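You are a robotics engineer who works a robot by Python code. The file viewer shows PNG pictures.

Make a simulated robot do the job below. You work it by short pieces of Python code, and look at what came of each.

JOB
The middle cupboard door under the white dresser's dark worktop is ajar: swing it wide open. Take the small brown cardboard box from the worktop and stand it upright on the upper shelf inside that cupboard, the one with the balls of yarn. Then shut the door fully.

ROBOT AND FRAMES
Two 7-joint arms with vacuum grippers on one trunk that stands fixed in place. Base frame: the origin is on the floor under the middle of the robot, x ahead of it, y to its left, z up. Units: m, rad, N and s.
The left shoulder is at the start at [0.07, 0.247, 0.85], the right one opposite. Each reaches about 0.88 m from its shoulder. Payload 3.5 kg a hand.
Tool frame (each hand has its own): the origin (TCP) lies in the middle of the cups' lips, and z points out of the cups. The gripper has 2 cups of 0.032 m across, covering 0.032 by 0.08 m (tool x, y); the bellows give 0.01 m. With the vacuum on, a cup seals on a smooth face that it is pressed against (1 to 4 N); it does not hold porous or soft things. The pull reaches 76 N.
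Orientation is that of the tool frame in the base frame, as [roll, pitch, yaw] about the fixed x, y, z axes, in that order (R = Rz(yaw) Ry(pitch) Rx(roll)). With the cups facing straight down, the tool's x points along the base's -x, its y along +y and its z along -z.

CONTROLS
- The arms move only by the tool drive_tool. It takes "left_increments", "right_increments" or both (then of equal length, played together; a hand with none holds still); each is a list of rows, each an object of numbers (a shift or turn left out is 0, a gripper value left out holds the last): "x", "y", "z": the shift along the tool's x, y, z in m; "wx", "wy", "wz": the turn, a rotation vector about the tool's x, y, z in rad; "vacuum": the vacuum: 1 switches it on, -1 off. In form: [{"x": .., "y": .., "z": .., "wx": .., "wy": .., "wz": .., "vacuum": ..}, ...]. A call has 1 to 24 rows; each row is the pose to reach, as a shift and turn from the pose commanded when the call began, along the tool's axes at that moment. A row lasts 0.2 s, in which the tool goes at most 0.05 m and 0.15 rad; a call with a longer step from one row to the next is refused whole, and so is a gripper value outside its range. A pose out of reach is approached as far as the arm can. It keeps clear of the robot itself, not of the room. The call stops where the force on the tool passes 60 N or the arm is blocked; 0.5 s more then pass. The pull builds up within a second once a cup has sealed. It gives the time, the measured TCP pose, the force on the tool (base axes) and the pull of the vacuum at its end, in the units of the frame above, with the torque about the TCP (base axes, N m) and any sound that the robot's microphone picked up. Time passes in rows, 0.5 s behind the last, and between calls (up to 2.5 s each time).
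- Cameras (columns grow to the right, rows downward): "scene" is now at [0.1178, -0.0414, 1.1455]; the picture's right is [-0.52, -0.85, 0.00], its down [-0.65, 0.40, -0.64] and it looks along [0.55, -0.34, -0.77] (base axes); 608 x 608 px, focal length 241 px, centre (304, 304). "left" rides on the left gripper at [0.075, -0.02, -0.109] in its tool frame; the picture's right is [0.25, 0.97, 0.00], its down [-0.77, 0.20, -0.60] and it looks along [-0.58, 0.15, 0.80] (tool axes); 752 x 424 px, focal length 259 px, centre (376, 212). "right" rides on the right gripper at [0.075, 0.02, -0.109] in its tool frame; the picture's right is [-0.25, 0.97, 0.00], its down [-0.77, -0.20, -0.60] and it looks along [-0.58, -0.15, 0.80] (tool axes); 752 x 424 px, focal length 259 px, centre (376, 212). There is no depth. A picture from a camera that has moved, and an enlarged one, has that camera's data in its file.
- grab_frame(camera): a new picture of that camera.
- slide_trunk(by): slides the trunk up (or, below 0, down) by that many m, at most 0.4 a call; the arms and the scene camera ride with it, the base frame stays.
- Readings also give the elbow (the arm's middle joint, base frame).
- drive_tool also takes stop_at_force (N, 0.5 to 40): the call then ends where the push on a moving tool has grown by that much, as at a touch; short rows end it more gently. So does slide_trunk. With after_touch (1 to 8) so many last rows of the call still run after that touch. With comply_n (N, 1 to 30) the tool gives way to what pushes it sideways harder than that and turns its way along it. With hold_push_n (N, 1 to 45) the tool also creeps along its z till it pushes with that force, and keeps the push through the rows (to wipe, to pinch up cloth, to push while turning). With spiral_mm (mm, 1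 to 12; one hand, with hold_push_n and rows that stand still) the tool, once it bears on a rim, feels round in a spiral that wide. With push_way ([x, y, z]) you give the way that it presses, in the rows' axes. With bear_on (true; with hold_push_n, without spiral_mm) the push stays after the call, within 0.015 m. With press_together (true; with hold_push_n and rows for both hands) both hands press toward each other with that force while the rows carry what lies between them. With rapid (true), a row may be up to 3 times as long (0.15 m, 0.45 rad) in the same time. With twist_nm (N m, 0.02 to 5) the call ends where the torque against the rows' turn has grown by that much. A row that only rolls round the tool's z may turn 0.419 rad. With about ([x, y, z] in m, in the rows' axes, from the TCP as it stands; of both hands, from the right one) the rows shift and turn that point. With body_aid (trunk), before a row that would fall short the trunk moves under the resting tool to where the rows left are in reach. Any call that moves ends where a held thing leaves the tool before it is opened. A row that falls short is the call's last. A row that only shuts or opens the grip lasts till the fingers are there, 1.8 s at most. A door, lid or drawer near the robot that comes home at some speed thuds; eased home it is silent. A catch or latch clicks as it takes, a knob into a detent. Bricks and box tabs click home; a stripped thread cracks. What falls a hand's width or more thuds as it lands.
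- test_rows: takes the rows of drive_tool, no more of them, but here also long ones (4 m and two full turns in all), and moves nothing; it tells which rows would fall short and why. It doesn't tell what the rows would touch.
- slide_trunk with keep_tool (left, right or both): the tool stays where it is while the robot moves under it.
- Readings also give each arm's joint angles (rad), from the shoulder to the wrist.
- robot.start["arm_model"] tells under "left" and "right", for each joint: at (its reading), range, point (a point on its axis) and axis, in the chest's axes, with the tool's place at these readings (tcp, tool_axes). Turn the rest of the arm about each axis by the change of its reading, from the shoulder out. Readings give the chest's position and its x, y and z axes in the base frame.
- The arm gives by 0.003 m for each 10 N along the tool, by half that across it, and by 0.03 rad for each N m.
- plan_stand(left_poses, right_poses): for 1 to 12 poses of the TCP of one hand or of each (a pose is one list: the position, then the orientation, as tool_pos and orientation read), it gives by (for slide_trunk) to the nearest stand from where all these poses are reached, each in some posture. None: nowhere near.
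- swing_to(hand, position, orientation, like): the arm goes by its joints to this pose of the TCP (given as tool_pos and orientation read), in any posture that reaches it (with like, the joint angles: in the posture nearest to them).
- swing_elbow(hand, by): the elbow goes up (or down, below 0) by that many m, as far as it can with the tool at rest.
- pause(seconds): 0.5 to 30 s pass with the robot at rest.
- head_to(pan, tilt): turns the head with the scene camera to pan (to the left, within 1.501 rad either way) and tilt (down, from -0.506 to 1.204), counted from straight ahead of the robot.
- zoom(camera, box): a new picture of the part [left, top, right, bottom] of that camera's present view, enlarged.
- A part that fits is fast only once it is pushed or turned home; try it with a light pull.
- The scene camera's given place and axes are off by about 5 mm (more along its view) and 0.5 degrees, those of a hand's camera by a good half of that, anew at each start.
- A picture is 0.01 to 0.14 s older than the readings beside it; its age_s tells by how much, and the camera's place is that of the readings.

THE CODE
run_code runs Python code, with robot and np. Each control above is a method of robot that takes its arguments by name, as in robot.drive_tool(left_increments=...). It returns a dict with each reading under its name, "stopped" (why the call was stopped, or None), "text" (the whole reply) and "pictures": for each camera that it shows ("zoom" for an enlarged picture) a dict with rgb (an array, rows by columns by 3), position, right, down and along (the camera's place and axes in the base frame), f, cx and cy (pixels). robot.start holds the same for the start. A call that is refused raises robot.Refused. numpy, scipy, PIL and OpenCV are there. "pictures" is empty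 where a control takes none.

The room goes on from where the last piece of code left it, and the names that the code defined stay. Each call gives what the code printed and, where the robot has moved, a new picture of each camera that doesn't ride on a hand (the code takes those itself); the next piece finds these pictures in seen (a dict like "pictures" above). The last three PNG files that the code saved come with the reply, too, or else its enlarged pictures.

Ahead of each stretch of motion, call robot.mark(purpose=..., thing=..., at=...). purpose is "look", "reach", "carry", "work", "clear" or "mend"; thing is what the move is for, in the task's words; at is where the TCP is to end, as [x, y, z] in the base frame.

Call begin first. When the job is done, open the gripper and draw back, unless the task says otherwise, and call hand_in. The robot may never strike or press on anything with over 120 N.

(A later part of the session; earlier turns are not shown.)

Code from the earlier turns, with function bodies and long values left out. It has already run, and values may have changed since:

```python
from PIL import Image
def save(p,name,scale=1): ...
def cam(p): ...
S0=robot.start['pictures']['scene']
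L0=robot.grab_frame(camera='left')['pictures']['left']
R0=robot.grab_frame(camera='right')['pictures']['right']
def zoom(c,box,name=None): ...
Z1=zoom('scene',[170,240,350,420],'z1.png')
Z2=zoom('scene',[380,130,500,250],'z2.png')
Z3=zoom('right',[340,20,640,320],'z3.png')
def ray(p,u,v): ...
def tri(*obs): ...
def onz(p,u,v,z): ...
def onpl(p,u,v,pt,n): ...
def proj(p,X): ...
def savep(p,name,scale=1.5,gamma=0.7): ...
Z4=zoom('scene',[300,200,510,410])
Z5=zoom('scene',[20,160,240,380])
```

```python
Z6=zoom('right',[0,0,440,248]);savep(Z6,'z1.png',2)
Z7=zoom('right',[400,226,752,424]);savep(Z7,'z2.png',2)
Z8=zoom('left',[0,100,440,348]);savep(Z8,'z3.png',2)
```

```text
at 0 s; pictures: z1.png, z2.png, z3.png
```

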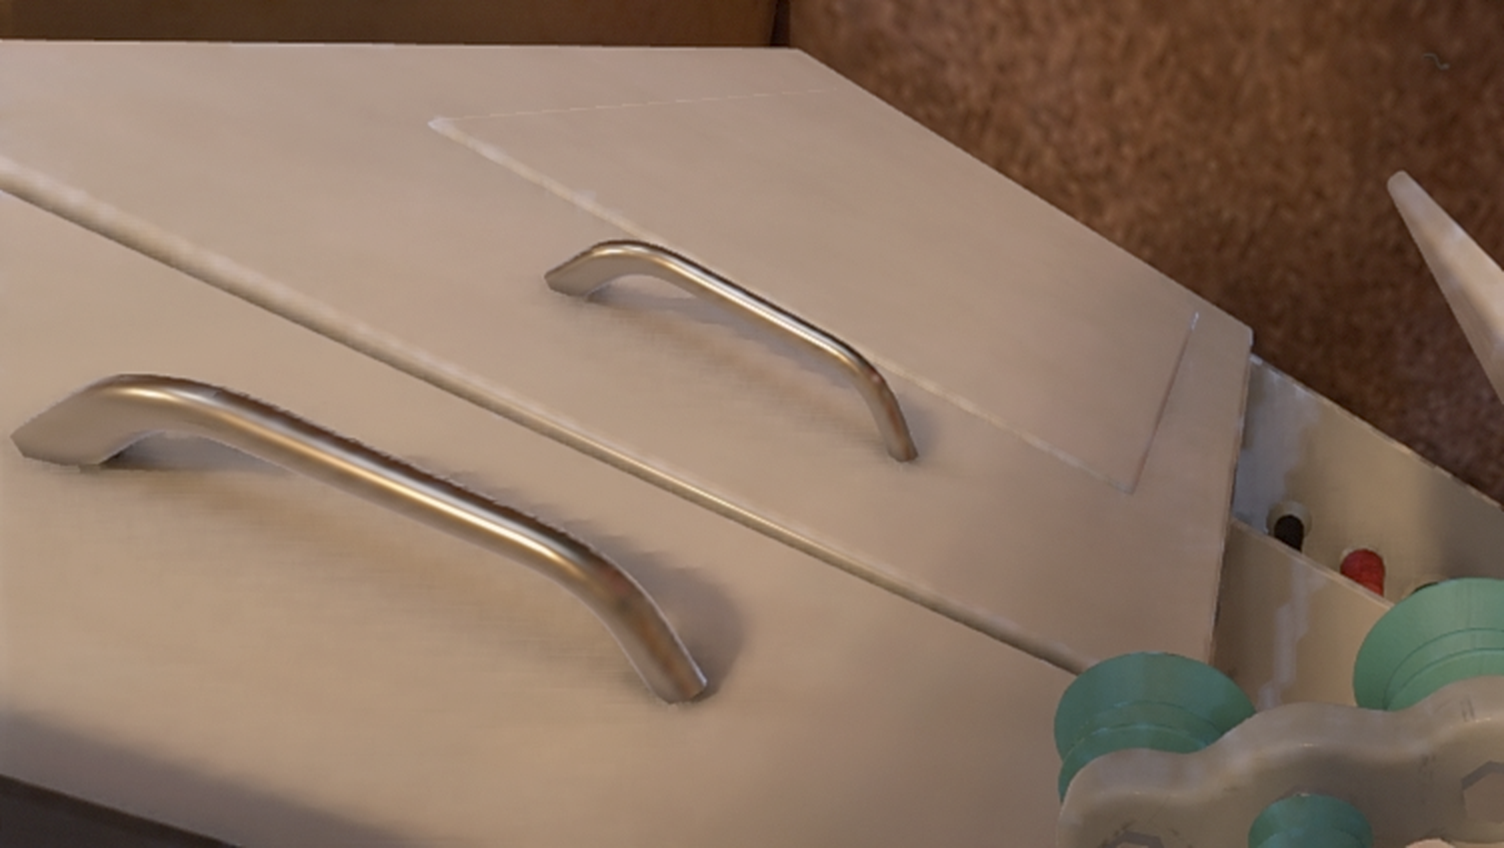

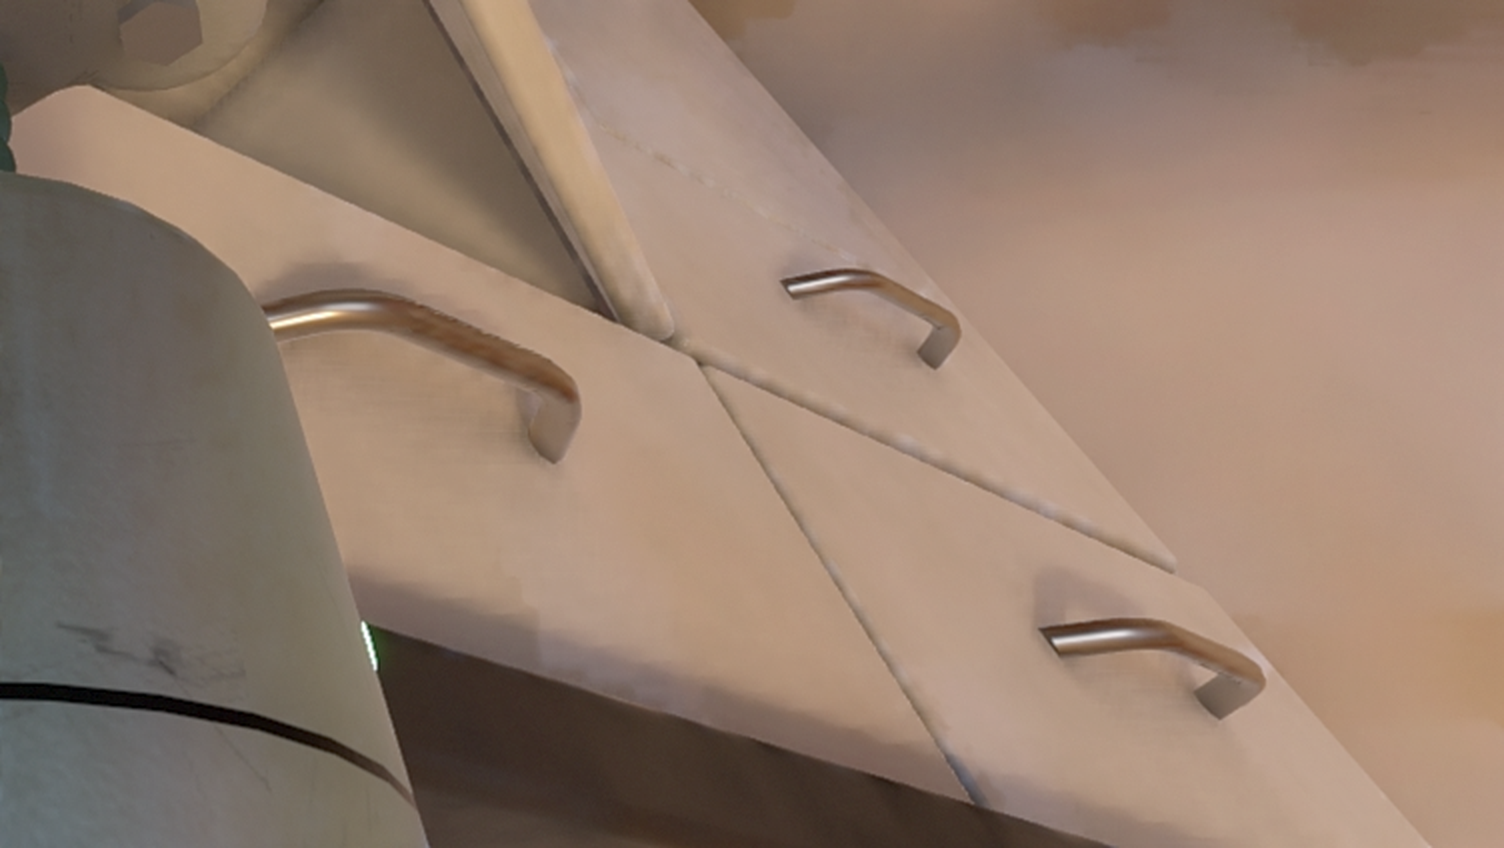

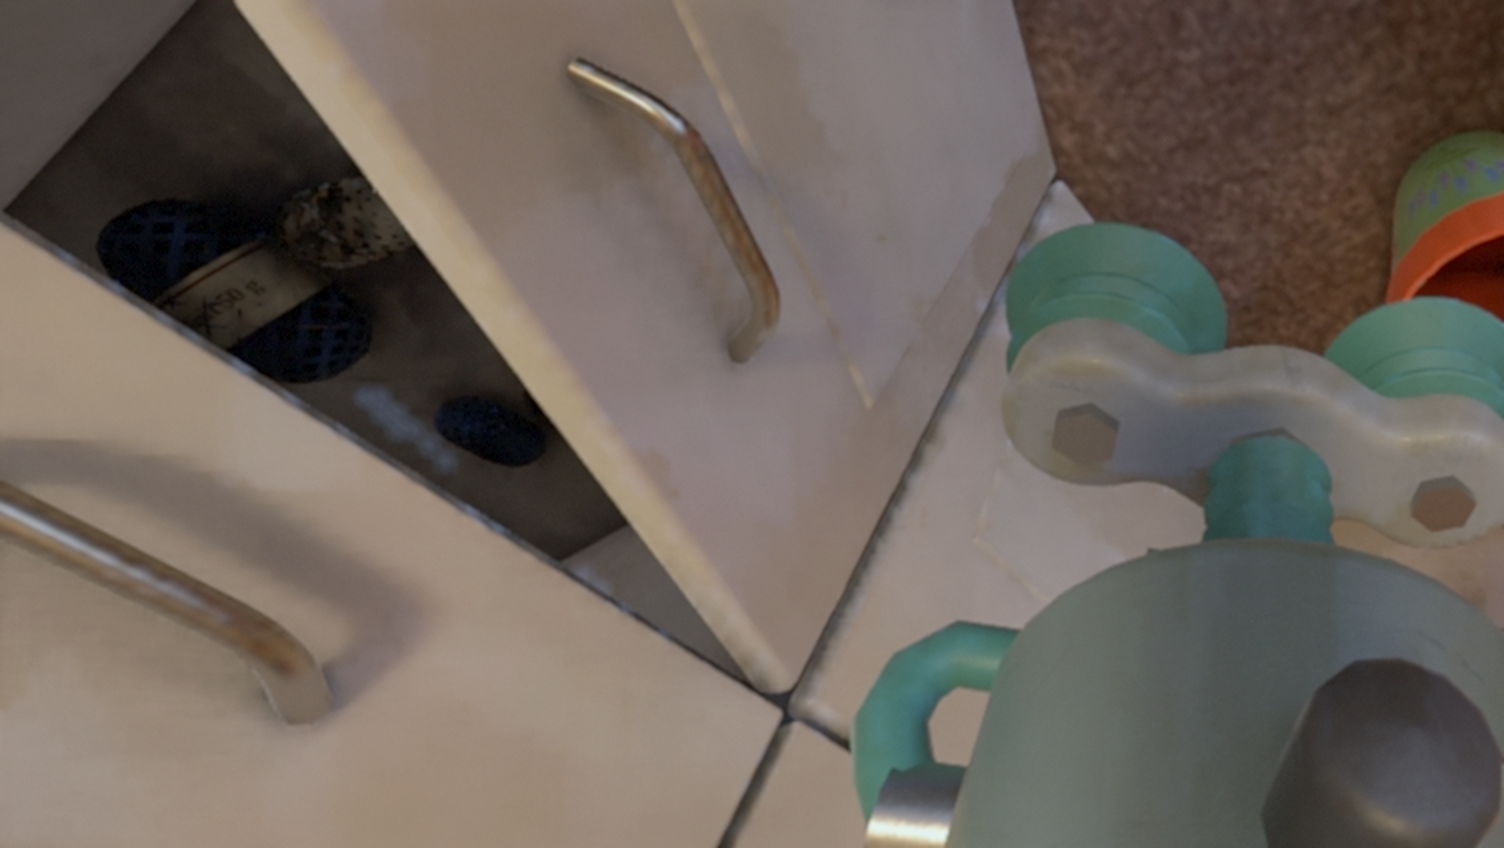

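```python
from scipy.optimize import least_squares
from scipy.spatial.transform import Rotation as Rot
def RPY(o): return Rot.from_euler('xyz',o).as_matrix()
st=robot.start
TL=(np.array(st['left_tool_pos']),RPY(st['left_orientation']));TR=(np.array(st['right_tool_pos']),RPY(st['right_orientation']))
def corr(p,e):
    # e in camera axes: shift(3), rot(3)
    M=np.array([p['right'],p['down'],p['along']]).T
    q=dict(p);q['position']=np.array(p['position'])+M@e[:3]
    M2=M@Rot.from_rotvec(e[3:6]).as_matrix()
    q['right'],q['down'],q['along']=M2.T
    return q
P0=dict(Ox=.69,Oy=-.185,phi=.795,W=.395,dw=.193,zb=.045,zt=.645,zd=.655,zh1=.57,zh2=.73,hh=.06,pw=.145,pt=.52,pb=.1,th=.44,hb=0.0,ha=0.0,bolt=.03,zw=.85,ov=.02,ww=.61,wt=.03,zs=.335,bs=.04)
keys=list(P0)
def model(P):
    u=np.array([np.cos(P['phi']),np.sin(P['phi']),0]);n=np.array([u[1],-u[0],0]);O=np.array([P['Ox'],P['Oy'],0])
    D=lambda a,b,z:O+a*u+b*n+np.array([0,0,z])
    def M(a,b,z,th=None):
        th=P['th'] if th is None else th
        ha=P['dw']+P['ha'];hb=P['hb'];da=a-ha;db=b-hb
        return D(ha+da*np.cos(th)-db*np.sin(th),hb+da*np.sin(th)+db*np.cos(th),z)
    return D,M
def obs(P):
    D,M=model(P);W=P['W'];hh=P['hh'];dw=P['dw'];pw=P['pw']
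    tl=lambda y:TL[0]+TL[1]@np.array([0,y,-P['bolt']]);tr=lambda y:TR[0]+TR[1]@np.array([0,y,-P['bolt']])
    o=[]
    def A(X,*l):
        for c,p,uu,vv,s in l:o.append((X,c,p,uu/2,vv/2,s/2))
    A(D(-W+hh,0,P['zh2']),('s',Z4,353,392,5),('r',Z6,678,690,10))
    A(D(-W-hh,0,P['zh2']),('s',Z4,624,432,5),('r',Z6,62,450,12))
    A(D(-W+hh,0,P['zh1']),('s',Z4,299,619,4),('r',Z6,903,454,6))
    A(D(-W-hh,0,P['zh1']),('s',Z4,526,659,4),('r',Z6,568,284,6))
    A(D(hh,0,P['zh2']),('s',Z1,325,38,5),('r',Z7,551,442,8),('l',Z8,303,704,8))
    A(D(-hh,0,P['zh2']),('s',Z1,590,76,5))
    A(D(W+hh,0,P['zh2']),('s',Z5,434,373,4),('r',Z7,1211,704,6))
    A(D(W-hh,0,P['zh2']),('s',Z5,618,399,4),('r',Z7,1050,641,6))
    A(D(W+hh,0,P['zh1']),('s',Z5,593,590,4),('r',Z7,931,356,5))
    A(D(W-hh,0,P['zh1']),('s',Z5,753,618,4),('r',Z7,789,290,5))
    A(D(-W+dw,0,P['zb']),('s',Z4,41,975,3),('r',Z6,1253,331,3))
    A(D(-W-dw,0,P['zb']),('s',Z4,533,1084,3),('r',Z6,798,48,3))
    A(D(-W-dw,0,P['zt']),('s',Z4,873,604,4))
    A(D(-W+dw,0,P['zt']),('s',Z4,50,473,4))
    A(D(W+dw,0,P['zt']),('r',Z7,1175,562,5))
    A(D(W-dw,0,P['zb']),('s',Z5,1146,1052,3),('l',Z8,1060,180,4))
    A(D(W+dw,0,P['zb']),('s',Z5,762,967,3))
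    A(D(W/2,0,P['zd']),('s',Z5,905,543,3),('r',Z7,700,363,3),('l',Z8,787,716,4))
    A(D(-W+pw,-.003,P['pt']),('s',Z4,133,667,3),('r',Z6,1133,491,4))
    A(D(-W-pw,-.003,P['pt']),('s',Z4,654,763,3),('r',Z6,430,122,4))
    A(D(-W+pw,-.003,P['pb']),('s',Z4,105,958,4),('r',Z6,1198,312,4))
    A(D(W-pw,-.003,P['pt']),('s',Z5,915,714,3),('l',Z8,976,540,5))
    A(D(W+pw,-.003,P['pt']),('s',Z5,543,646,3))
    A(M(hh,0,P['zh1']),('s',Z1,331,386,5),('l',Z8,742,350,6))
    A(M(-hh,0,P['zh1']),('s',Z1,500,508,5),('l',Z8,577,70,6))
    A(M(-pw,-.003,P['pt']),('s',Z1,661,695,4),('l',L0,331,63,3))
    A(M(pw,-.003,P['pt']),('s',Z1,264,397,4),('l',Z8,871,406,4))
    A(M(-dw,0,P['zb']),('s',Z1,795,1088,4),('r',Z6,1402,169,4))
    A(M(-dw,0,P['zt']),('s',Z1,722,563,5),('r',Z3,710,256,6))
    A(M(dw,0,P['zb']),('s',Z1,397,750,4),('l',Z8,1057,174,5))
    A(M(dw,0,P['zt']),('s',Z1,111,146,5),('l',Z8,792,690,6),('r',Z7,676,334,6))
    A(tl(.024),('s',Z5,453,925,4),('l',Z8,1442,505,4))
    A(tl(-.024),('s',Z5,621,861,3),('l',Z8,1085,437,4))
    A(tr(.024),('s',Z1,881,159,3),('r',R0,876,463,3))
    A(tr(-.024),('s',Z1,1016,106,3),('r',R0,661,503,3))
    A(D(P['ww'],-P['ov'],P['zw']),('s',Z5,41,165,4))
    A(D(-P['ww'],-P['ov'],P['zw']),('s',Z4,1144,303,4))
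    A(D(P['ww'],-P['ov'],P['zw']-P['wt']),('s',Z5,80,212,4))
    A(D(-P['ww'],-P['ov'],P['zw']-P['wt']),('s',Z4,1103,356,4))
    return o
def lineobs(P):
    D,M=model(P)
    e=(D(-.3,-P['ov'],P['zw']-P['wt']),D(.3,-P['ov'],P['zw']-P['wt']))
    s=(D(-.1,P['bs'],P['zs']),D(.1,P['bs'],P['zs']))
    d=(D(-.1,0,P['zd']),D(.1,0,P['zd']))
    return [(e,'r',Z6,0,775),(e,'r',Z6,240,847),(e,'r',Z7,372,623),(e,'r',Z7,1110,847),
            (s,'s',Z1,750,537),(s,'s',Z1,918,569),(s,'r',Z6,1234,521),(s,'r',Z6,1388,606),
            (d,'s',Z1,480,190),(d,'s',Z1,800,243),(d,'r',Z7,200,134),(d,'r',Z7,600,313),(d,'l',Z8,0,221),(d,'l',Z8,560,568),(d,'r',Z6,0,190),(d,'r',Z6,1070,675)]
def unpack(x):
    return dict(zip(keys,x)),dict(zip('slr',x[len(keys):].reshape(3,6)))
def res(x):
    P,E=unpack(x);r=[]
    for X,c,p,uu,vv,s in obs(P): r+=list((proj(corr(p,E[c]),X)-[uu,vv])/s)
    for (A_,B_),c,p,uu,vv in lineobs(P):
        o,d=ray(corr(p,E[c]),uu/2,vv/2);nn=np.cross(A_-o,B_-o);nn/=np.linalg.norm(nn);r.append(nn@d/.002)
    r+=list(E['s']/[.005,.005,.01,.009,.009,.009])
    for c in 'lr': r+=list(E[c]/[.003,.003,.005,.005,.005,.005])
    r+=[P['ha']/.01,(P['hb']-.005)/.01]
    return np.array(r)
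x0=np.r_[list(P0.values()),np.zeros(18)]
sol=least_squares(res,x0,loss='soft_l1')
P,E=unpack(sol.x);sd=np.sqrt(np.diag(np.linalg.inv(sol.jac.T@sol.jac)))
for k,s in zip(keys,sd):print(k,round(P[k],4),round(s,4))
print(E);print(np.round(res(sol.x),1))
D,M=model(P)
Z2c=corr(Z2,E['s'])
bl=onz(Z2c,118,374,P['zw']);br=onz(Z2c,265,394,P['zw']);print(bl,br,np.linalg.norm(bl-br))
e=(bl-br)/np.linalg.norm(bl-br);nb=np.array([e[1],-e[0],0]);print(nb)
tl_=onpl(Z2c,185,175,bl,nb);tr_=onpl(Z2c,350,191,bl,nb);print(tl_,tr_)
zt=(tl_[2]+tr_[2])/2
for uv in [(185,175),(350,191),(335,129),(182,116)]:print(onz(Z2c,*uv,zt))
```

```text
Ox 0.6864 0.0025
Oy -0.1783 0.0011
phi 0.7852 0.0031
W 0.4014 0.0021
dw 0.196 0.0012
zb 0.0838 0.0061
zt 0.6548 0.0035
zd 0.6655 0.0034
zh1 0.5803 0.0037
zh2 0.7393 0.0033
hh 0.0592 0.0006
pw 0.1445 0.001
pt 0.5144 0.004
pb 0.1445 0.0084
th 0.4372 0.0042
hb -0.001 0.0023
ha 0.0 0.0029
bolt 0.0253 0.0029
zw 0.8453 0.0035
ov 0.017 0.0024
ww 0.6025 0.0036
wt 0.0246 0.0013
zs 0.3729 0.0094
bs 0.0462 0.0044
{'s': array([ 0.0054, -0.0034, -0.0054,  0.0075,  0.0006,  0.0017]), 'l': array([ 0.0019, -0.0012, -0.0008,  0.0013,  0.003 , -0.0014]), 'r': array([-0.002 , -0.0012, -0.0006,  0.0016, -0.004 , -0.0007])}
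[-0.3 -0.8  0.1 -0.1  0.5 -0.4  0.2 -0.  -0.1 -0.7  0.1  0.4  0.  -0.6 -0.2  0.7  0.2 -0.4 -1.1  0.3  0.3 -0.   0.3  0.1  0.8 -0.5 -0.6 -0.1  0.5  0.   0.2
  0.2  0.6 -0.2 -1.2  0.3  0.7 -0.1 -0.5 -0.3 -0.2 -0.1 -0.1 -0.2 -0.3  0.1 -0.8  0.3 -0.3  1.8  0.1  0.3  2.6  0.8 -0.6  0.3  0.  -0.   0.3  0.3 -0.4  0.5
  0.6 -0.8  1.1 -0.2 -0.1 -0.1 -0.4 -0.3 -0.1  0.3  0.2 -0.7 -0.1 -0.  -0.4 -0.2 -0.9  0.4 -0.  -0.4 -1.1 -0.1  1.2 -0.4 -1.1 -0.3  1.6 -0.1  0.4  0.1 -0.5
 -0.4  0.6 -0.3 -0.6 -0.1  0.3  0.3  0.7 -0.4  0.3  0.4 -0.4  0.4 -0.3 -0.3  0.  -0.1 -0.6 -0.5 -0.3 -0.2  0.2 -0.3  0.4 -0.2 -0.2  0.   0.2  0.2 -0.4  0.2
 -0.3 -0.3  0.6 -0.  -0.5  0.1  0.   0.   0.7 -0.  -0.3  0.5  0.  -0.1  0.3  0.7  0.   0.3 -0.1  0.1 -0.6  0.5 -0.1  0.1 -0.5  0.6 -0.2 -0.2 -0.2 -0.6 -0.1
 -0.9 -0.   1.3  1.1 -0.7 -0.5  0.8  0.1  0.2  0.6 -0.4 -0.2  0.3  0.6 -0.3 -0.7 -0.4 -0.1  0.3 -0.8 -0.1  0.  -0.6]
[ 0.4928 -0.5794  0.8453] [ 0.4398 -0.6266  0.8453] 0.07102743663834603
[ 0.6656 -0.7463  0.    ]
[ 0.4921 -0.58    0.9388] [ 0.4402 -0.6263  0.9393]
[ 0.4916 -0.5794  0.939 ]
[ 0.4406 -0.6271  0.939 ]
[ 0.4935 -0.6859  0.939 ]
[ 0.5445 -0.6369  0.939 ]
at 0 s; pictures: none, as the robot has not moved
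```

```python
S0c=corr(S0,E['s']);L0c=corr(L0,E['l']);R0c=corr(R0,E['r']);Z1c=corr(Z1,E['s'])
U=np.array([np.cos(P['phi']),np.sin(P['phi']),0]);N=np.array([U[1],-U[0],0]);O=np.array([P['Ox'],P['Oy'],0]);UP=np.array([0,0,1.])
abz=lambda X:np.array([(X-O)@U,(X-O)@N,X[2]])
H=D(P['dw'],0,0);print('hinge',H)
print('vac switch',tri((S0c,259/2,926/2),(L0c,965/2,201/2),(R0c,1345/2,24/2)))
print('vac hook',tri((S0c,128/2,921/2),(L0c,1063/2,292/2)))
print('vac nozzle corner',tri((S0c,374/2,893/2),(L0c,846/2,150/2),(R0c,1138/2,56/2)))
print('bucket rim centre',tri((S0c,214/2,779/2),(L0c,897/2,398/2),(R0c,1325/2,268/2)))
for uv in [(568,332),(618,240),(815,283)]:print('yarn',abz(onz(Z1c,uv[0]/2,uv[1]/2,.395)))
print('hutch side foot',abz(onz(Z2c,446,362,P['zw'])),abz(onz(Z2c,490,366,P['zw'])))
print('bookcase foot',abz(onz(corr(Z4,E['s']),575/2,1192/2,0)),onz(corr(Z4,E['s']),575/2,1192/2,0))
print('box',abz(bl),abz(br))
for z in(.6,.7,.8,.85):print('vac top ray',onz(L0c,1480/2,620/2,z))
AM=st['arm_model']
def fk(h,q,chest=np.array([0,0,.851])):
    m=AM[h];Rm=np.eye(3);t=np.zeros(3);pts=[];axs=[]
    for i in range(7):
        p=np.array(m['point'][i]);a=np.array(m['axis'][i]);a=a/np.linalg.norm(a)
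        pts.append(Rm@p+t+chest);axs.append(Rm@a)
        Ri=Rot.from_rotvec(a*(q[i]-m['at'][i])).as_matrix()
        t=t+Rm@(p-Ri@p);Rm=Rm@Ri
    return Rm@np.array(m['tcp'])+t+chest,Rm@np.array(m['tool_axes']).T,np.array(pts),np.array(axs)
print(fk('left',st['left_joint angles']))
print(fk('right',np.zeros(7)))
r=robot.test_rows(left_increments=[{'y':-.3},{'y':-.3,'z':.15}]);print(r)
```

```text
hinge [ 0.8251 -0.0397  0.    ]
vac switch (array([0.5221, 0.394 , 0.188 ]), [0.001, 0.0012, 0.0008])
vac hook (array([0.5584, 0.4773, 0.3479]), [0.0002, 0.0002])
vac nozzle corner (array([0.5198, 0.2522, 0.0559]), [0.0003, 0.0013, 0.0014])
bucket rim centre (array([0.7781, 0.3964, 0.273 ]), [0.0017, 0.0004, 0.002])
yarn [0.0712 0.1611 0.395 ]
yarn [0.0696 0.2506 0.395 ]
yarn [-0.0717  0.2415  0.395 ]
hutch side foot [-0.5858  0.1992  0.8453] [-0.607   0.1999  0.8453]
bookcase foot [-0.6534 -0.0424  0.    ] [ 0.1943 -0.6102  0.    ]
box [-0.4205  0.1468  0.8453] [-0.4914  0.1428  0.8453]
vac top ray [0.69   0.9039 0.6   ]
vac top ray [0.5999 0.6245 0.7   ]
vac top ray [0.5097 0.3452 0.8   ]
vac top ray [0.4646 0.2055 0.85  ]
(array([0.5019, 0.1035, 0.7829]), array([[-1.    ,  0.0002,  0.0003],
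       [ 0.0002,  1.    , -0.0011],
       [-0.0003, -0.0011, -1.    ]]), array([[0.0699, 0.1742, 0.8511],
       [0.0699, 0.2468, 0.8511],
       [0.1169, 0.243 , 0.9474],
       [0.2515, 0.2214, 1.1592],
       [0.4438, 0.1165, 1.0229],
       [0.5019, 0.1037, 0.9729],
       [0.5019, 0.1036, 0.9179]]), array([[ 0.    , -1.    ,  0.0001],
       [-0.8989,  0.    ,  0.4381],
       [-0.4378,  0.035 , -0.8984],
       [ 0.3871,  0.9092, -0.1533],
       [ 0.6286, -0.1385,  0.7653],
       [-0.2165, -0.9763,  0.0009],
       [-0.0003,  0.0011,  1.    ]]))
(array([ 0.07  , -0.2468, -0.03  ]), array([[-1.    , -0.0001,  0.0003],
       [-0.0001,  1.    , -0.0002],
       [-0.0003, -0.0002, -1.    ]]), array([[ 0.0699, -0.1742,  0.8511],
       [ 0.0699, -0.2467,  0.8511],
       [ 0.0699, -0.2467,  0.744 ],
       [ 0.0389, -0.2467,  0.4938],
       [ 0.07  , -0.2468,  0.2378],
       [ 0.07  , -0.2468,  0.16  ],
       [ 0.07  , -0.2467,  0.105 ]]), array([[ 0.    , -1.    ,  0.0001],
       [-1.    ,  0.    , -0.0001],
       [ 0.0001, -0.0001, -1.    ],
       [ 0.0001,  1.    , -0.0002],
       [-1.    ,  0.    , -0.0001],
       [-0.0001, -1.    ,  0.0002],
       [ 0.0003, -0.0002, -1.    ]]))
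{'stopped': None, 'text': "left hand would fall short: row 1, 2 (row 1: the arm would meet the robot's body; short by 0.079 m and 0.0 rad; no clear posture reaches the last pose from here; it does with the tool turned by [-0.262, 0.0, 0.0] rad about the base axes; with body_aid the robot looks for a place from which the rows are in reach)", 'left hand would fall short': "row 1, 2 (row 1: the arm would meet the robot's body; short by 0.079 m and 0.0 rad; no clear posture reaches the last pose from here; it does with the tool turned by [-0.262, 0.0, 0.0] rad about the base axes; with body_aid the robot looks for a place from which the rows are in reach)", 'pictures': {}}
at 0 s; pictures: scene
```

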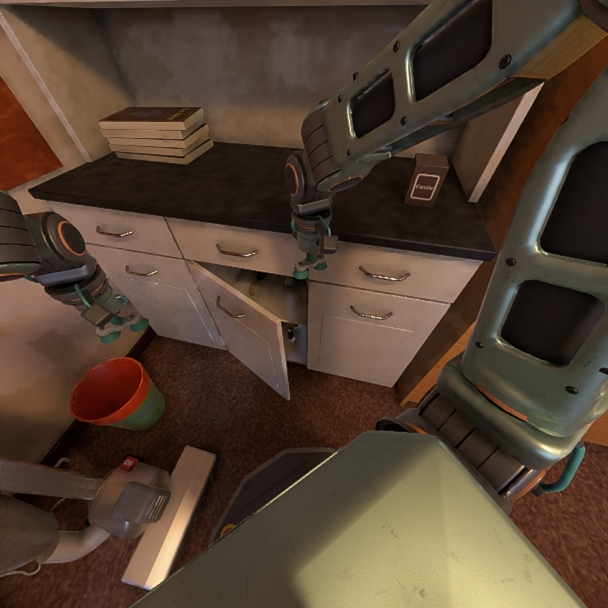

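```python
from scipy.spatial.transform import Slerp
from scipy.interpolate import CubicSpline
def plane2(p,a,b):
    o,d1=ray(p,*a);_,d2=ray(p,*b);n=np.cross(d1,d2);return o,n/np.linalg.norm(n)
o1,n1=plane2(S0c,(100,489.5),(0,476))
print('vac top',onpl(L0c,1490/2,600/2,o1,n1),'vac low',onpl(L0c,1045/2,200/2,o1,n1))
def toolR(head,down,roll=0):
    # heading deg, angle below horizontal deg, roll about tool z (0: camera beneath/behind)
    return (Rot.from_euler('z',head,degrees=True)*Rot.from_euler('y',90+down,degrees=True)*Rot.from_euler('z',roll,degrees=True)).as_matrix()
CMD={'left':TL,'right':TR};last=dict(st)
def rows(h,poses,vac=None):
    p0,R0_=CMD[h];out=[]
    for i,(p,R) in enumerate(poses):
        d=R0_.T@(np.array(p)-p0);w=Rot.from_matrix(R0_.T@R).as_rotvec()
        r=dict(zip(['x','y','z','wx','wy','wz'],[float(v) for v in np.r_[d,w]]))
        if vac and i in vac:r['vacuum']=vac[i]
        out.append(r)
    return out
def steps(h,poses):
    ps=[CMD[h]]+list(poses)
    return max(np.linalg.norm(a[0]-b[0]) for a,b in zip(ps,ps[1:])),max(Rot.from_matrix(a[1].T@b[1]).magnitude() for a,b in zip(ps,ps[1:]))
def ease(n,r=.25):
    t=np.linspace(0,1,1001);v=np.minimum(1,np.minimum(t,1-t)/r+.1);s=np.cumsum(v);s=(s-s[0])/(s[-1]-s[0])
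    return np.interp(np.arange(1,n+1)/n,t,s)
def bez(pts,s):
    t=np.linspace(0,1,400);c=np.array(pts,float)[:,None,:]*np.ones((1,400,1))
    while len(c)>1:c=c[:-1]*(1-t)[None,:,None]+c[1:]*t[None,:,None]
    c=c[0];L=np.r_[0,np.cumsum(np.linalg.norm(np.diff(c,axis=0),axis=1))]
    return np.array([np.interp(np.array(s)*L[-1],L,c[:,k]) for k in range(3)]).T
def slerp(Ra,Rb,s): return Slerp([0,1],Rot.from_matrix([Ra,Rb]))(np.clip(s,0,1)).as_matrix()
def ik(h,q0,p,R,chest,w=.01):
    lo,hi=np.array(AM[h]['range']).T
    def f(q):
        t,Rm,_,_=fk(h,q,chest);return np.r_[t-p,.3*Rot.from_matrix(Rm@R.T).as_rotvec(),w*(q-q0)]
    s=least_squares(f,np.clip(q0,lo+1e-3,hi-1e-3),bounds=(lo,hi));return s.x,np.linalg.norm(s.fun[:6])
def spheres(h,p,R):
    sy=-1 if h=='left' else 1
    return [(p+R@np.array(c),r) for c,r in [((0,.024,-.008),.018),((0,-.024,-.008),.018),((0,0,-.07),.03),((0,0,-.12),.036),((0,0,-.15),.04),((0,0,-.19),.048),((.08,sy*.02,-.12),.03)]]
def clear_dresser(X,r):
    a,b,z=abz(X);return np.hypot(max(0,(-.017 if z>.79 else -.035)-b),max(0,z-P['zw']))-r
def sim(h,poses,chest=None,q=None,pr=True):
    chest=np.array(last['chest position']) if chest is None else chest
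    q=np.array(last[h+'_joint angles']) if q is None else q
    for p,R in poses:
        q,e=ik(h,q,p,R,chest);pts=fk(h,q,chest)[2]
        cl=min(clear_dresser(*s) for s in spheres(h,p,R))
        if pr:print(np.round(p,3),np.round(q,2),'err %.3f'%e,'elbow',np.round(pts[3],2),'clr %.3f'%cl)
    return q
dirv=lambda deg:np.array([np.cos(np.radians(deg)),np.sin(np.radians(deg)),0])
face=(bl+br)/2+UP*.049;hb_=np.degrees(np.arctan2(nb[1],nb[0]));print(face,hb_)
RG=toolR(hb_,0,115);print(RG)
pre=face-nb*.08+UP*.012
n=20;s=ease(n)
sr=np.r_[ease(18,.15),1,1]
pr_=bez([TR[0],TR[0]+np.array([-.01,-.05,.13]),pre-nb*.09+UP*.03,pre],sr)
PR=list(zip(pr_,slerp(TR[1],RG,sr)))
RL=toolR(0,65)
def hook(th,gap=0,r=.352,z=.625):
    return H+r*dirv(225-th)+(.018+.016+gap)*dirv(315-th)-.024*RL[:,1]+UP*z
hk=hook(25,.016)
sl=np.r_[0,0,0,0,ease(16)]
pl_=bez([TL[0],TL[0]+np.array([0,-.2,-.03]),hk+UP*.15,hk],sl)
PL=list(zip(pl_,slerp(TL[1],RL,sl*1.3)))
print(steps('left',PL),steps('right',PR))
sim('right',PR);sim('left',PL)
print(robot.test_rows(left_increments=rows('left',PL),right_increments=rows('right',PR))['text'])
```

```text
vac top [0.5689 0.5639 0.7159] vac low [0.4917 0.4777 0.2165]
[ 0.4663 -0.603   0.8943] -48.26799113651916
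[[ 0.6763 -0.3154  0.6656]
 [ 0.6033 -0.2813 -0.7463]
 [ 0.4226  0.9063  0.    ]]
(np.float64(0.032472818126774876), 0.04455589824135062) (np.float64(0.021560513063206877), 0.18552014774910833)
[ 0.439 -0.264  0.815] [ 2.97  0.17  0.11  2.11  0.25 -0.82 -0.08] err 0.001 elbow [ 0.16 -0.31  1.19] clr 0.063
[ 0.438 -0.27   0.828] [ 2.97  0.45  0.35  2.13  0.64 -0.75 -0.1 ] err 0.001 elbow [ 0.16 -0.39  1.17] clr 0.062
[ 0.435 -0.28   0.846] [ 2.97  0.7   0.56  2.17  0.91 -0.64 -0.03] err 0.001 elbow [ 0.15 -0.46  1.13] clr 0.059
[ 0.431 -0.293  0.862] [ 2.97  0.88  0.72  2.22  1.09 -0.54  0.06] err 0.000 elbow [ 0.14 -0.51  1.09] clr 0.058
[ 0.426 -0.308  0.877] [ 2.97  1.03  0.86  2.27  1.22 -0.45  0.18] err 0.000 elbow [ 0.13 -0.54  1.05] clr 0.058
[ 0.42  -0.325  0.889] [ 2.97  1.15  0.97  2.33  1.32 -0.36  0.29] err 0.000 elbow [ 0.12 -0.56  1.01] clr 0.058
[ 0.415 -0.343  0.9  ] [ 2.97  1.26  1.08  2.39  1.4  -0.27  0.41] err 0.000 elbow [ 0.11 -0.58  0.98] clr 0.057
[ 0.409 -0.362  0.908] [ 2.97  1.34  1.15  2.45  1.47 -0.18  0.54] err 0.003 elbow [ 0.1  -0.59  0.96] clr 0.056
[ 0.404 -0.382  0.914] [ 2.97  1.4   1.15  2.5   1.47 -0.03  0.66] err 0.020 elbow [ 0.1  -0.59  0.94] clr 0.053
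[ 0.399 -0.403  0.919] [2.97 1.47 1.14 2.51 1.47 0.12 0.73] err 0.035 elbow [ 0.09 -0.6   0.91] clr 0.049
[ 0.395 -0.423  0.922] [2.97 1.57 1.13 2.51 1.47 0.27 0.75] err 0.048 elbow [ 0.09 -0.6   0.88] clr 0.045
[ 0.392 -0.445  0.923] [1.68 1.7  2.45 2.51 1.47 0.27 0.82] err 0.034 elbow [ 0.04 -0.6   0.87] clr 0.041
[ 0.39  -0.466  0.923] [1.51 1.72 2.57 2.51 1.47 0.43 0.98] err 0.038 elbow [ 0.04 -0.6   0.88] clr 0.038
[ 0.391 -0.488  0.921] [1.41 1.73 2.57 2.51 1.47 0.62 1.14] err 0.040 elbow [ 0.04 -0.6   0.88] clr 0.035
[ 0.395 -0.509  0.917] [1.28 1.74 2.57 2.51 1.47 0.83 1.34] err 0.038 elbow [ 0.04 -0.6   0.89] clr 0.031
[ 0.402 -0.527  0.912] [1.13 1.76 2.57 2.51 1.47 1.03 1.55] err 0.036 elbow [ 0.04 -0.6   0.9 ] clr 0.026
[ 0.409 -0.539  0.908] [1.05 1.78 2.57 2.51 1.47 1.13 1.69] err 0.043 elbow [ 0.03 -0.6   0.9 ] clr 0.023
[ 0.413 -0.543  0.906] [1.02 1.77 2.57 2.48 1.47 1.17 1.72] err 0.047 elbow [ 0.04 -0.6   0.9 ] clr 0.021
[ 0.413 -0.543  0.906] [1.02 1.77 2.57 2.48 1.47 1.17 1.72] err 0.047 elbow [ 0.04 -0.6   0.9 ] clr 0.021
[ 0.413 -0.543  0.906] [1.02 1.77 2.57 2.48 1.47 1.17 1.72] err 0.047 elbow [ 0.04 -0.6   0.9 ] clr 0.021
[0.502 0.104 0.783] [ 2.69 -0.03  0.43  1.83  0.24 -0.87  0.22] err 0.000 elbow [0.25 0.22 1.16] clr 0.278
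[0.502 0.104 0.783] [ 2.69 -0.03  0.43  1.83  0.24 -0.87  0.22] err 0.000 elbow [0.25 0.22 1.16] clr 0.278
[0.502 0.104 0.783] [ 2.69 -0.03  0.43  1.83  0.24 -0.87  0.22] err 0.000 elbow [0.25 0.22 1.16] clr 0.278
[0.502 0.104 0.783] [ 2.69 -0.03  0.43  1.83  0.24 -0.87  0.22] err 0.000 elbow [0.25 0.22 1.16] clr 0.278
[0.502 0.096 0.782] [ 2.69 -0.04  0.44  1.83  0.24 -0.86  0.23] err 0.000 elbow [0.25 0.22 1.16] clr 0.255
[0.502 0.081 0.78 ] [ 2.68 -0.06  0.47  1.82  0.24 -0.83  0.26] err 0.000 elbow [0.25 0.21 1.16] clr 0.244
[0.502 0.058 0.777] [ 2.68 -0.1   0.51  1.81  0.25 -0.8   0.31] err 0.000 elbow [0.25 0.2  1.16] clr 0.227
[0.503 0.027 0.773] [ 2.67 -0.15  0.56  1.79  0.26 -0.76  0.37] err 0.000 elbow [0.25 0.18 1.15] clr 0.206
[ 0.503 -0.006  0.77 ] [ 2.66 -0.21  0.61  1.76  0.27 -0.73  0.42] err 0.000 elbow [0.25 0.16 1.15] clr 0.183
[ 0.504 -0.038  0.766] [ 2.65 -0.27  0.65  1.72  0.29 -0.71  0.47] err 0.000 elbow [0.25 0.13 1.14] clr 0.160
[ 0.504 -0.07   0.762] [ 2.64 -0.34  0.68  1.66  0.31 -0.69  0.52] err 0.000 elbow [0.25 0.11 1.13] clr 0.137
[ 0.505 -0.102  0.757] [ 2.63 -0.4   0.72  1.6   0.34 -0.67  0.55] err 0.000 elbow [0.25 0.09 1.12] clr 0.113
[ 0.507 -0.134  0.75 ] [ 2.51 -0.4   0.88  1.5   0.64 -0.61  0.43] err 0.001 elbow [0.27 0.08 1.1 ] clr 0.090
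[ 0.508 -0.164  0.74 ] [ 2.3  -0.4   1.12  1.35  1.04 -0.44  0.23] err 0.002 elbow [0.32 0.08 1.05] clr 0.068
[ 0.509 -0.192  0.723] [ 2.01 -0.4   1.43  1.2   1.41 -0.07  0.04] err 0.012 elbow [0.36 0.08 0.98] clr 0.048
[ 0.51  -0.214  0.699] [ 1.88 -0.4   1.52  1.18  1.47  0.11  0.01] err 0.027 elbow [0.37 0.08 0.95] clr 0.032
[ 0.511 -0.226  0.671] [ 1.78 -0.4   1.55  1.17  1.47  0.22 -0.02] err 0.036 elbow [0.38 0.08 0.92] clr 0.023
[ 0.511 -0.23   0.648] [ 1.7  -0.4   1.56  1.16  1.47  0.3  -0.04] err 0.039 elbow [0.38 0.08 0.89] clr 0.020
[ 0.511 -0.231  0.632] [ 1.65 -0.4   1.57  1.14  1.47  0.35 -0.06] err 0.039 elbow [0.39 0.08 0.88] clr 0.019
[ 0.511 -0.231  0.625] [ 1.63 -0.4   1.57  1.14  1.47  0.38 -0.07] err 0.039 elbow [0.39 0.08 0.87] clr 0.019
left hand would fall short: row 14, 15, 16, 17, 18, 19, 20 (row 14: the arm would meet the robot's body; short by 0.007 m and 0.017 rad; no clear posture reaches the last pose from here; it does with the tool turned by [-0.175, -0.192, -0.087] rad about the base axes; with body_aid the robot looks for a place from which the rows are in reach)
right hand would fall short: row 8, 9, 10, 11, 12, 13, 14, 15, 16, 17, 18, 19, 20 (row 8: joint 1, 5 at its end (1 is at the shoulder); short by 0.007 m and 0.052 rad; the last pose is in reach with the trunk moved by -0.05 m; with body_aid the robot looks for a place from which the rows are in reach)
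at 0 s; pictures: scene
```

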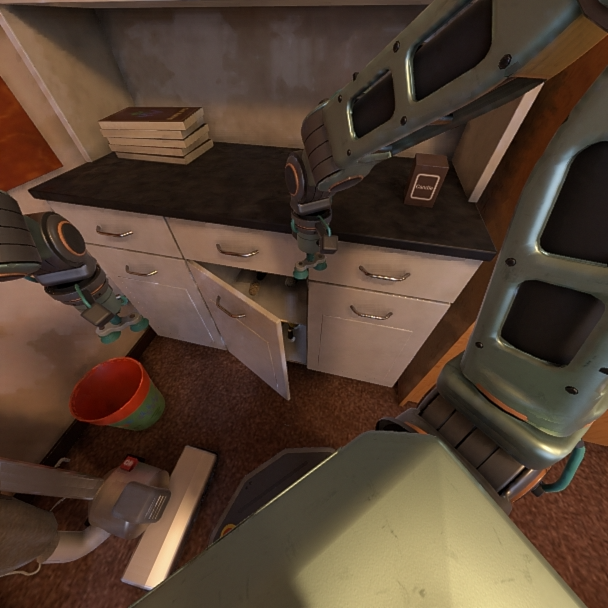

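```python
def lips(R):
    t=np.linspace(0,2*np.pi,48)
    return np.array([R@np.array([.016*np.cos(a),s*.024+.016*np.sin(a),0]) for s in(1,-1) for a in t])
def inner(th,R,gap=0,r=.345,z=.615):
    n=dirv(315-th);return H+r*dirv(225-th)+(.018+gap+(lips(R)@-n).max())*n+UP*z
def outer(th,R,gap=0,r=.33,z=.615):
    n=dirv(135-th);return H+r*dirv(225-th)+(gap+(lips(R)@-n).max())*n+UP*z
Rh=toolR(15,65);Re=toolR(25,25)
hk=inner(25,Rh,.014,r=.355)
s=ease(10,.3)
P1=list(zip(bez([TR[0],hk+UP*.1-dirv(20)*.03,hk],s),slerp(TR[1],Rh,s)))
s=ease(18,.3)
P2=[(inner(25+70*k,R,.014*max(0,1-k*8),r=.355-.02*k),R) for k,R in zip(s,slerp(Rh,Re,s))]
s=ease(24,.15)
pe=P2[-1][0]
P3=list(zip(bez([pe,pe+np.array([-.08,-.2,.05]),D(-.25,-.12,.98),pre-nb*.1+UP*.04,pre],s),slerp(Re,RG,s)))
q=sim('right',P1);print();q=sim('right',P2,q=q);print();q=sim('right',P3,q=q);print();qg=sim('right',[(face,RG)],q=q)
allp=P1+P2+P3
print(steps('right',allp))
print(robot.test_rows(right_increments=rows('right',allp[3::3]+[(face,RG)]))['text'])
```

```text
[ 0.443 -0.26   0.803] [ 2.94  0.08  0.04  2.11  0.12 -0.81 -0.08] err 0.000 elbow [ 0.17 -0.27  1.19] clr 0.062
[ 0.45  -0.256  0.788] [ 2.91  0.08  0.05  2.13  0.11 -0.73 -0.08] err 0.000 elbow [ 0.18 -0.28  1.19] clr 0.059
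[ 0.461 -0.252  0.765] [ 2.86  0.09  0.05  2.15  0.1  -0.61 -0.1 ] err 0.000 elbow [ 0.2  -0.28  1.19] clr 0.037
[ 0.472 -0.247  0.74 ] [ 2.8   0.09  0.06  2.17  0.09 -0.47 -0.12] err 0.000 elbow [ 0.22 -0.28  1.18] clr 0.032
[ 0.483 -0.242  0.714] [ 2.73  0.09  0.06  2.18  0.07 -0.34 -0.15] err 0.000 elbow [ 0.24 -0.28  1.17] clr 0.028
[ 0.492 -0.238  0.688] [ 2.66  0.1   0.06  2.19  0.06 -0.2  -0.19] err 0.000 elbow [ 0.26 -0.28  1.15] clr 0.024
[ 0.502 -0.234  0.662] [ 2.58  0.1   0.06  2.2   0.04 -0.06 -0.23] err 0.000 elbow [ 0.29 -0.28  1.14] clr 0.020
[ 0.509 -0.231  0.638] [ 2.51  0.11  0.06  2.19  0.02  0.06 -0.27] err 0.000 elbow [ 0.31 -0.28  1.12] clr 0.016
[ 0.514 -0.229  0.622] [ 2.45  0.12  0.06  2.19  0.01  0.14 -0.3 ] err 0.000 elbow [ 0.32 -0.29  1.11] clr 0.014
[ 0.516 -0.229  0.615] [ 2.43  0.12  0.06  2.19 -0.    0.17 -0.32] err 0.000 elbow [ 0.33 -0.29  1.1 ] clr 0.013

[ 0.513 -0.222  0.615] [ 2.43  0.11  0.08  2.2   0.    0.2  -0.31] err 0.000 elbow [ 0.33 -0.28  1.1 ] clr 0.020
[ 0.506 -0.208  0.615] [ 2.43  0.09  0.1   2.23  0.01  0.24 -0.28] err 0.000 elbow [ 0.33 -0.27  1.1 ] clr 0.034
[ 0.498 -0.187  0.615] [ 2.43  0.05  0.14  2.27  0.02  0.31 -0.23] err 0.000 elbow [ 0.33 -0.26  1.1 ] clr 0.055
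[ 0.489 -0.16   0.615] [ 2.43 -0.01  0.2   2.3   0.04  0.39 -0.15] err 0.000 elbow [ 0.33 -0.24  1.1 ] clr 0.081
[ 0.481 -0.131  0.615] [ 2.43 -0.08  0.26  2.32  0.07  0.47 -0.06] err 0.000 elbow [ 0.33 -0.21  1.1 ] clr 0.107
[ 0.476 -0.099  0.615] [ 2.43 -0.17  0.33  2.33  0.11  0.55  0.05] err 0.000 elbow [ 0.32 -0.18  1.1 ] clr 0.133
[ 0.474 -0.066  0.615] [ 2.43 -0.27  0.4   2.32  0.17  0.6   0.18] err 0.000 elbow [ 0.32 -0.14  1.09] clr 0.157
[ 0.474 -0.033  0.615] [ 2.44 -0.36  0.46  2.28  0.23  0.63  0.3 ] err 0.000 elbow [ 0.31 -0.11  1.08] clr 0.180
[ 0.478 -0.001  0.615] [ 2.41 -0.4   0.55  2.23  0.35  0.65  0.38] err 0.000 elbow [ 0.31 -0.09  1.07] clr 0.200
[0.485 0.032 0.615] [ 2.35 -0.4   0.64  2.16  0.5   0.66  0.42] err 0.000 elbow [ 0.32 -0.09  1.06] clr 0.218
[0.496 0.064 0.615] [ 2.28 -0.4   0.71  2.07  0.62  0.67  0.41] err 0.000 elbow [ 0.33 -0.09  1.04] clr 0.233
[0.509 0.094 0.615] [ 2.2  -0.4   0.76  1.97  0.7   0.69  0.36] err 0.000 elbow [ 0.34 -0.09  1.02] clr 0.246
[0.525 0.124 0.615] [ 2.12 -0.4   0.8   1.86  0.74  0.71  0.28] err 0.000 elbow [ 0.35 -0.09  1.  ] clr 0.255
[0.543 0.15  0.615] [ 2.05 -0.4   0.82  1.75  0.74  0.74  0.18] err 0.000 elbow [ 0.36 -0.09  0.98] clr 0.261
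[0.559 0.169 0.615] [ 1.99 -0.4   0.84  1.65  0.72  0.75  0.09] err 0.000 elbow [ 0.37 -0.09  0.96] clr 0.263
[0.571 0.183 0.615] [ 1.94 -0.4   0.84  1.58  0.69  0.77  0.  ] err 0.000 elbow [ 0.38 -0.09  0.95] clr 0.264
[0.581 0.192 0.615] [ 1.92 -0.4   0.85  1.53  0.67  0.77 -0.05] err 0.000 elbow [ 0.38 -0.09  0.94] clr 0.264
[0.585 0.196 0.615] [ 1.9  -0.4   0.85  1.5   0.65  0.78 -0.08] err 0.000 elbow [ 0.38 -0.09  0.94] clr 0.263

[0.582 0.188 0.617] [ 1.9  -0.38  0.86  1.54  0.67  0.82 -0.05] err 0.000 elbow [ 0.38 -0.09  0.94] clr 0.260
[0.574 0.169 0.624] [ 1.9  -0.34  0.88  1.62  0.72  0.91  0.03] err 0.000 elbow [ 0.39 -0.11  0.94] clr 0.252
[0.564 0.141 0.635] [ 1.89 -0.27  0.93  1.74  0.83  1.05  0.15] err 0.000 elbow [ 0.4  -0.13  0.94] clr 0.241
[0.551 0.106 0.652] [ 1.8  -0.15  1.05  1.85  1.07  1.24  0.3 ] err 0.001 elbow [ 0.41 -0.17  0.92] clr 0.227
[0.539 0.073 0.671] [1.53 0.08 1.36 1.97 1.2  1.5  0.1 ] err 0.002 elbow [ 0.43 -0.25  0.83] clr 0.213
[0.527 0.04  0.691] [ 1.38  0.22  1.53  2.1   1.13  1.65 -0.08] err 0.001 elbow [ 0.42 -0.29  0.78] clr 0.199
[0.515 0.007 0.712] [ 1.31  0.31  1.61  2.21  1.06  1.76 -0.16] err 0.000 elbow [ 0.41 -0.33  0.76] clr 0.185
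[ 0.504 -0.026  0.733] [ 1.27  0.39  1.67  2.31  0.99  1.84 -0.19] err 0.000 elbow [ 0.4  -0.35  0.75] clr 0.172
[ 0.493 -0.058  0.755] [ 1.24  0.46  1.72  2.41  0.93  1.91 -0.2 ] err 0.000 elbow [ 0.39 -0.38  0.75] clr 0.158
[ 0.482 -0.091  0.776] [ 1.23  0.53  1.77  2.49  0.87  1.97 -0.2 ] err 0.000 elbow [ 0.38 -0.4   0.75] clr 0.145
[ 0.471 -0.124  0.797] [ 1.28  0.59  1.75  2.51  0.79  2.01 -0.14] err 0.016 elbow [ 0.37 -0.42  0.77] clr 0.131
[ 0.461 -0.157  0.818] [ 1.37  0.67  1.7   2.51  0.71  2.01 -0.07] err 0.037 elbow [ 0.37 -0.44  0.8 ] clr 0.135
[ 0.45  -0.19   0.838] [ 1.49  0.74  1.61  2.51  0.58  2.01 -0.01] err 0.056 elbow [ 0.35 -0.47  0.83] clr 0.120
[ 0.44  -0.224  0.857] [1.64 0.82 1.48 2.51 0.43 2.01 0.03] err 0.071 elbow [ 0.34 -0.49  0.87] clr 0.105
[ 0.429 -0.259  0.875] [1.8  0.89 1.34 2.51 0.28 2.01 0.06] err 0.082 elbow [ 0.31 -0.51  0.9 ] clr 0.089
[ 0.419 -0.295  0.891] [1.91 0.97 1.25 2.51 0.14 2.01 0.05] err 0.091 elbow [ 0.29 -0.53  0.92] clr 0.075
[ 0.41  -0.332  0.905] [1.97 1.06 1.25 2.51 0.03 2.01 0.  ] err 0.095 elbow [ 0.26 -0.54  0.92] clr 0.062
[ 0.402 -0.37   0.916] [ 1.96  1.22  1.33  2.51 -0.08  1.92 -0.1 ] err 0.094 elbow [ 0.21 -0.57  0.9 ] clr 0.052
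[ 0.395 -0.409  0.924] [ 1.91  1.38  1.43  2.51 -0.23  1.82 -0.23] err 0.087 elbow [ 0.16 -0.59  0.88] clr 0.044
[ 0.391 -0.449  0.927] [ 1.88  1.53  1.45  2.51 -0.42  1.73 -0.33] err 0.073 elbow [ 0.12 -0.6   0.86] clr 0.040
[ 0.391 -0.489  0.924] [ 1.92  1.64  1.38  2.51 -0.55  1.67 -0.38] err 0.051 elbow [ 0.08 -0.61  0.85] clr 0.038
[ 0.399 -0.519  0.917] [ 1.97  1.71  1.3   2.51 -0.58  1.64 -0.33] err 0.029 elbow [ 0.06 -0.61  0.84] clr 0.031
[ 0.408 -0.536  0.91 ] [ 1.98  1.74  1.27  2.51 -0.56  1.63 -0.26] err 0.012 elbow [ 0.05 -0.6   0.83] clr 0.024
[ 0.413 -0.543  0.906] [ 1.99  1.75  1.26  2.51 -0.54  1.63 -0.22] err 0.003 elbow [ 0.04 -0.6   0.83] clr 0.021

[ 0.466 -0.603  0.894] [ 1.97  1.62  1.07  2.27 -1.09  1.46 -0.59] err 0.009 elbow [ 0.09 -0.61  0.84] clr 0.008
(np.float64(0.04048988870109615), 0.11890330647829639)
right hand would fall short: row 13, 14, 15, 16, 17, 18 (row 13: joint 4, 6 at its end (1 is at the shoulder); short by 0.075 m and 0.227 rad; another posture of the arm reaches the last pose; with body_aid the robot looks for a place from which the rows are in reach)
at 0 s; pictures: scene
```

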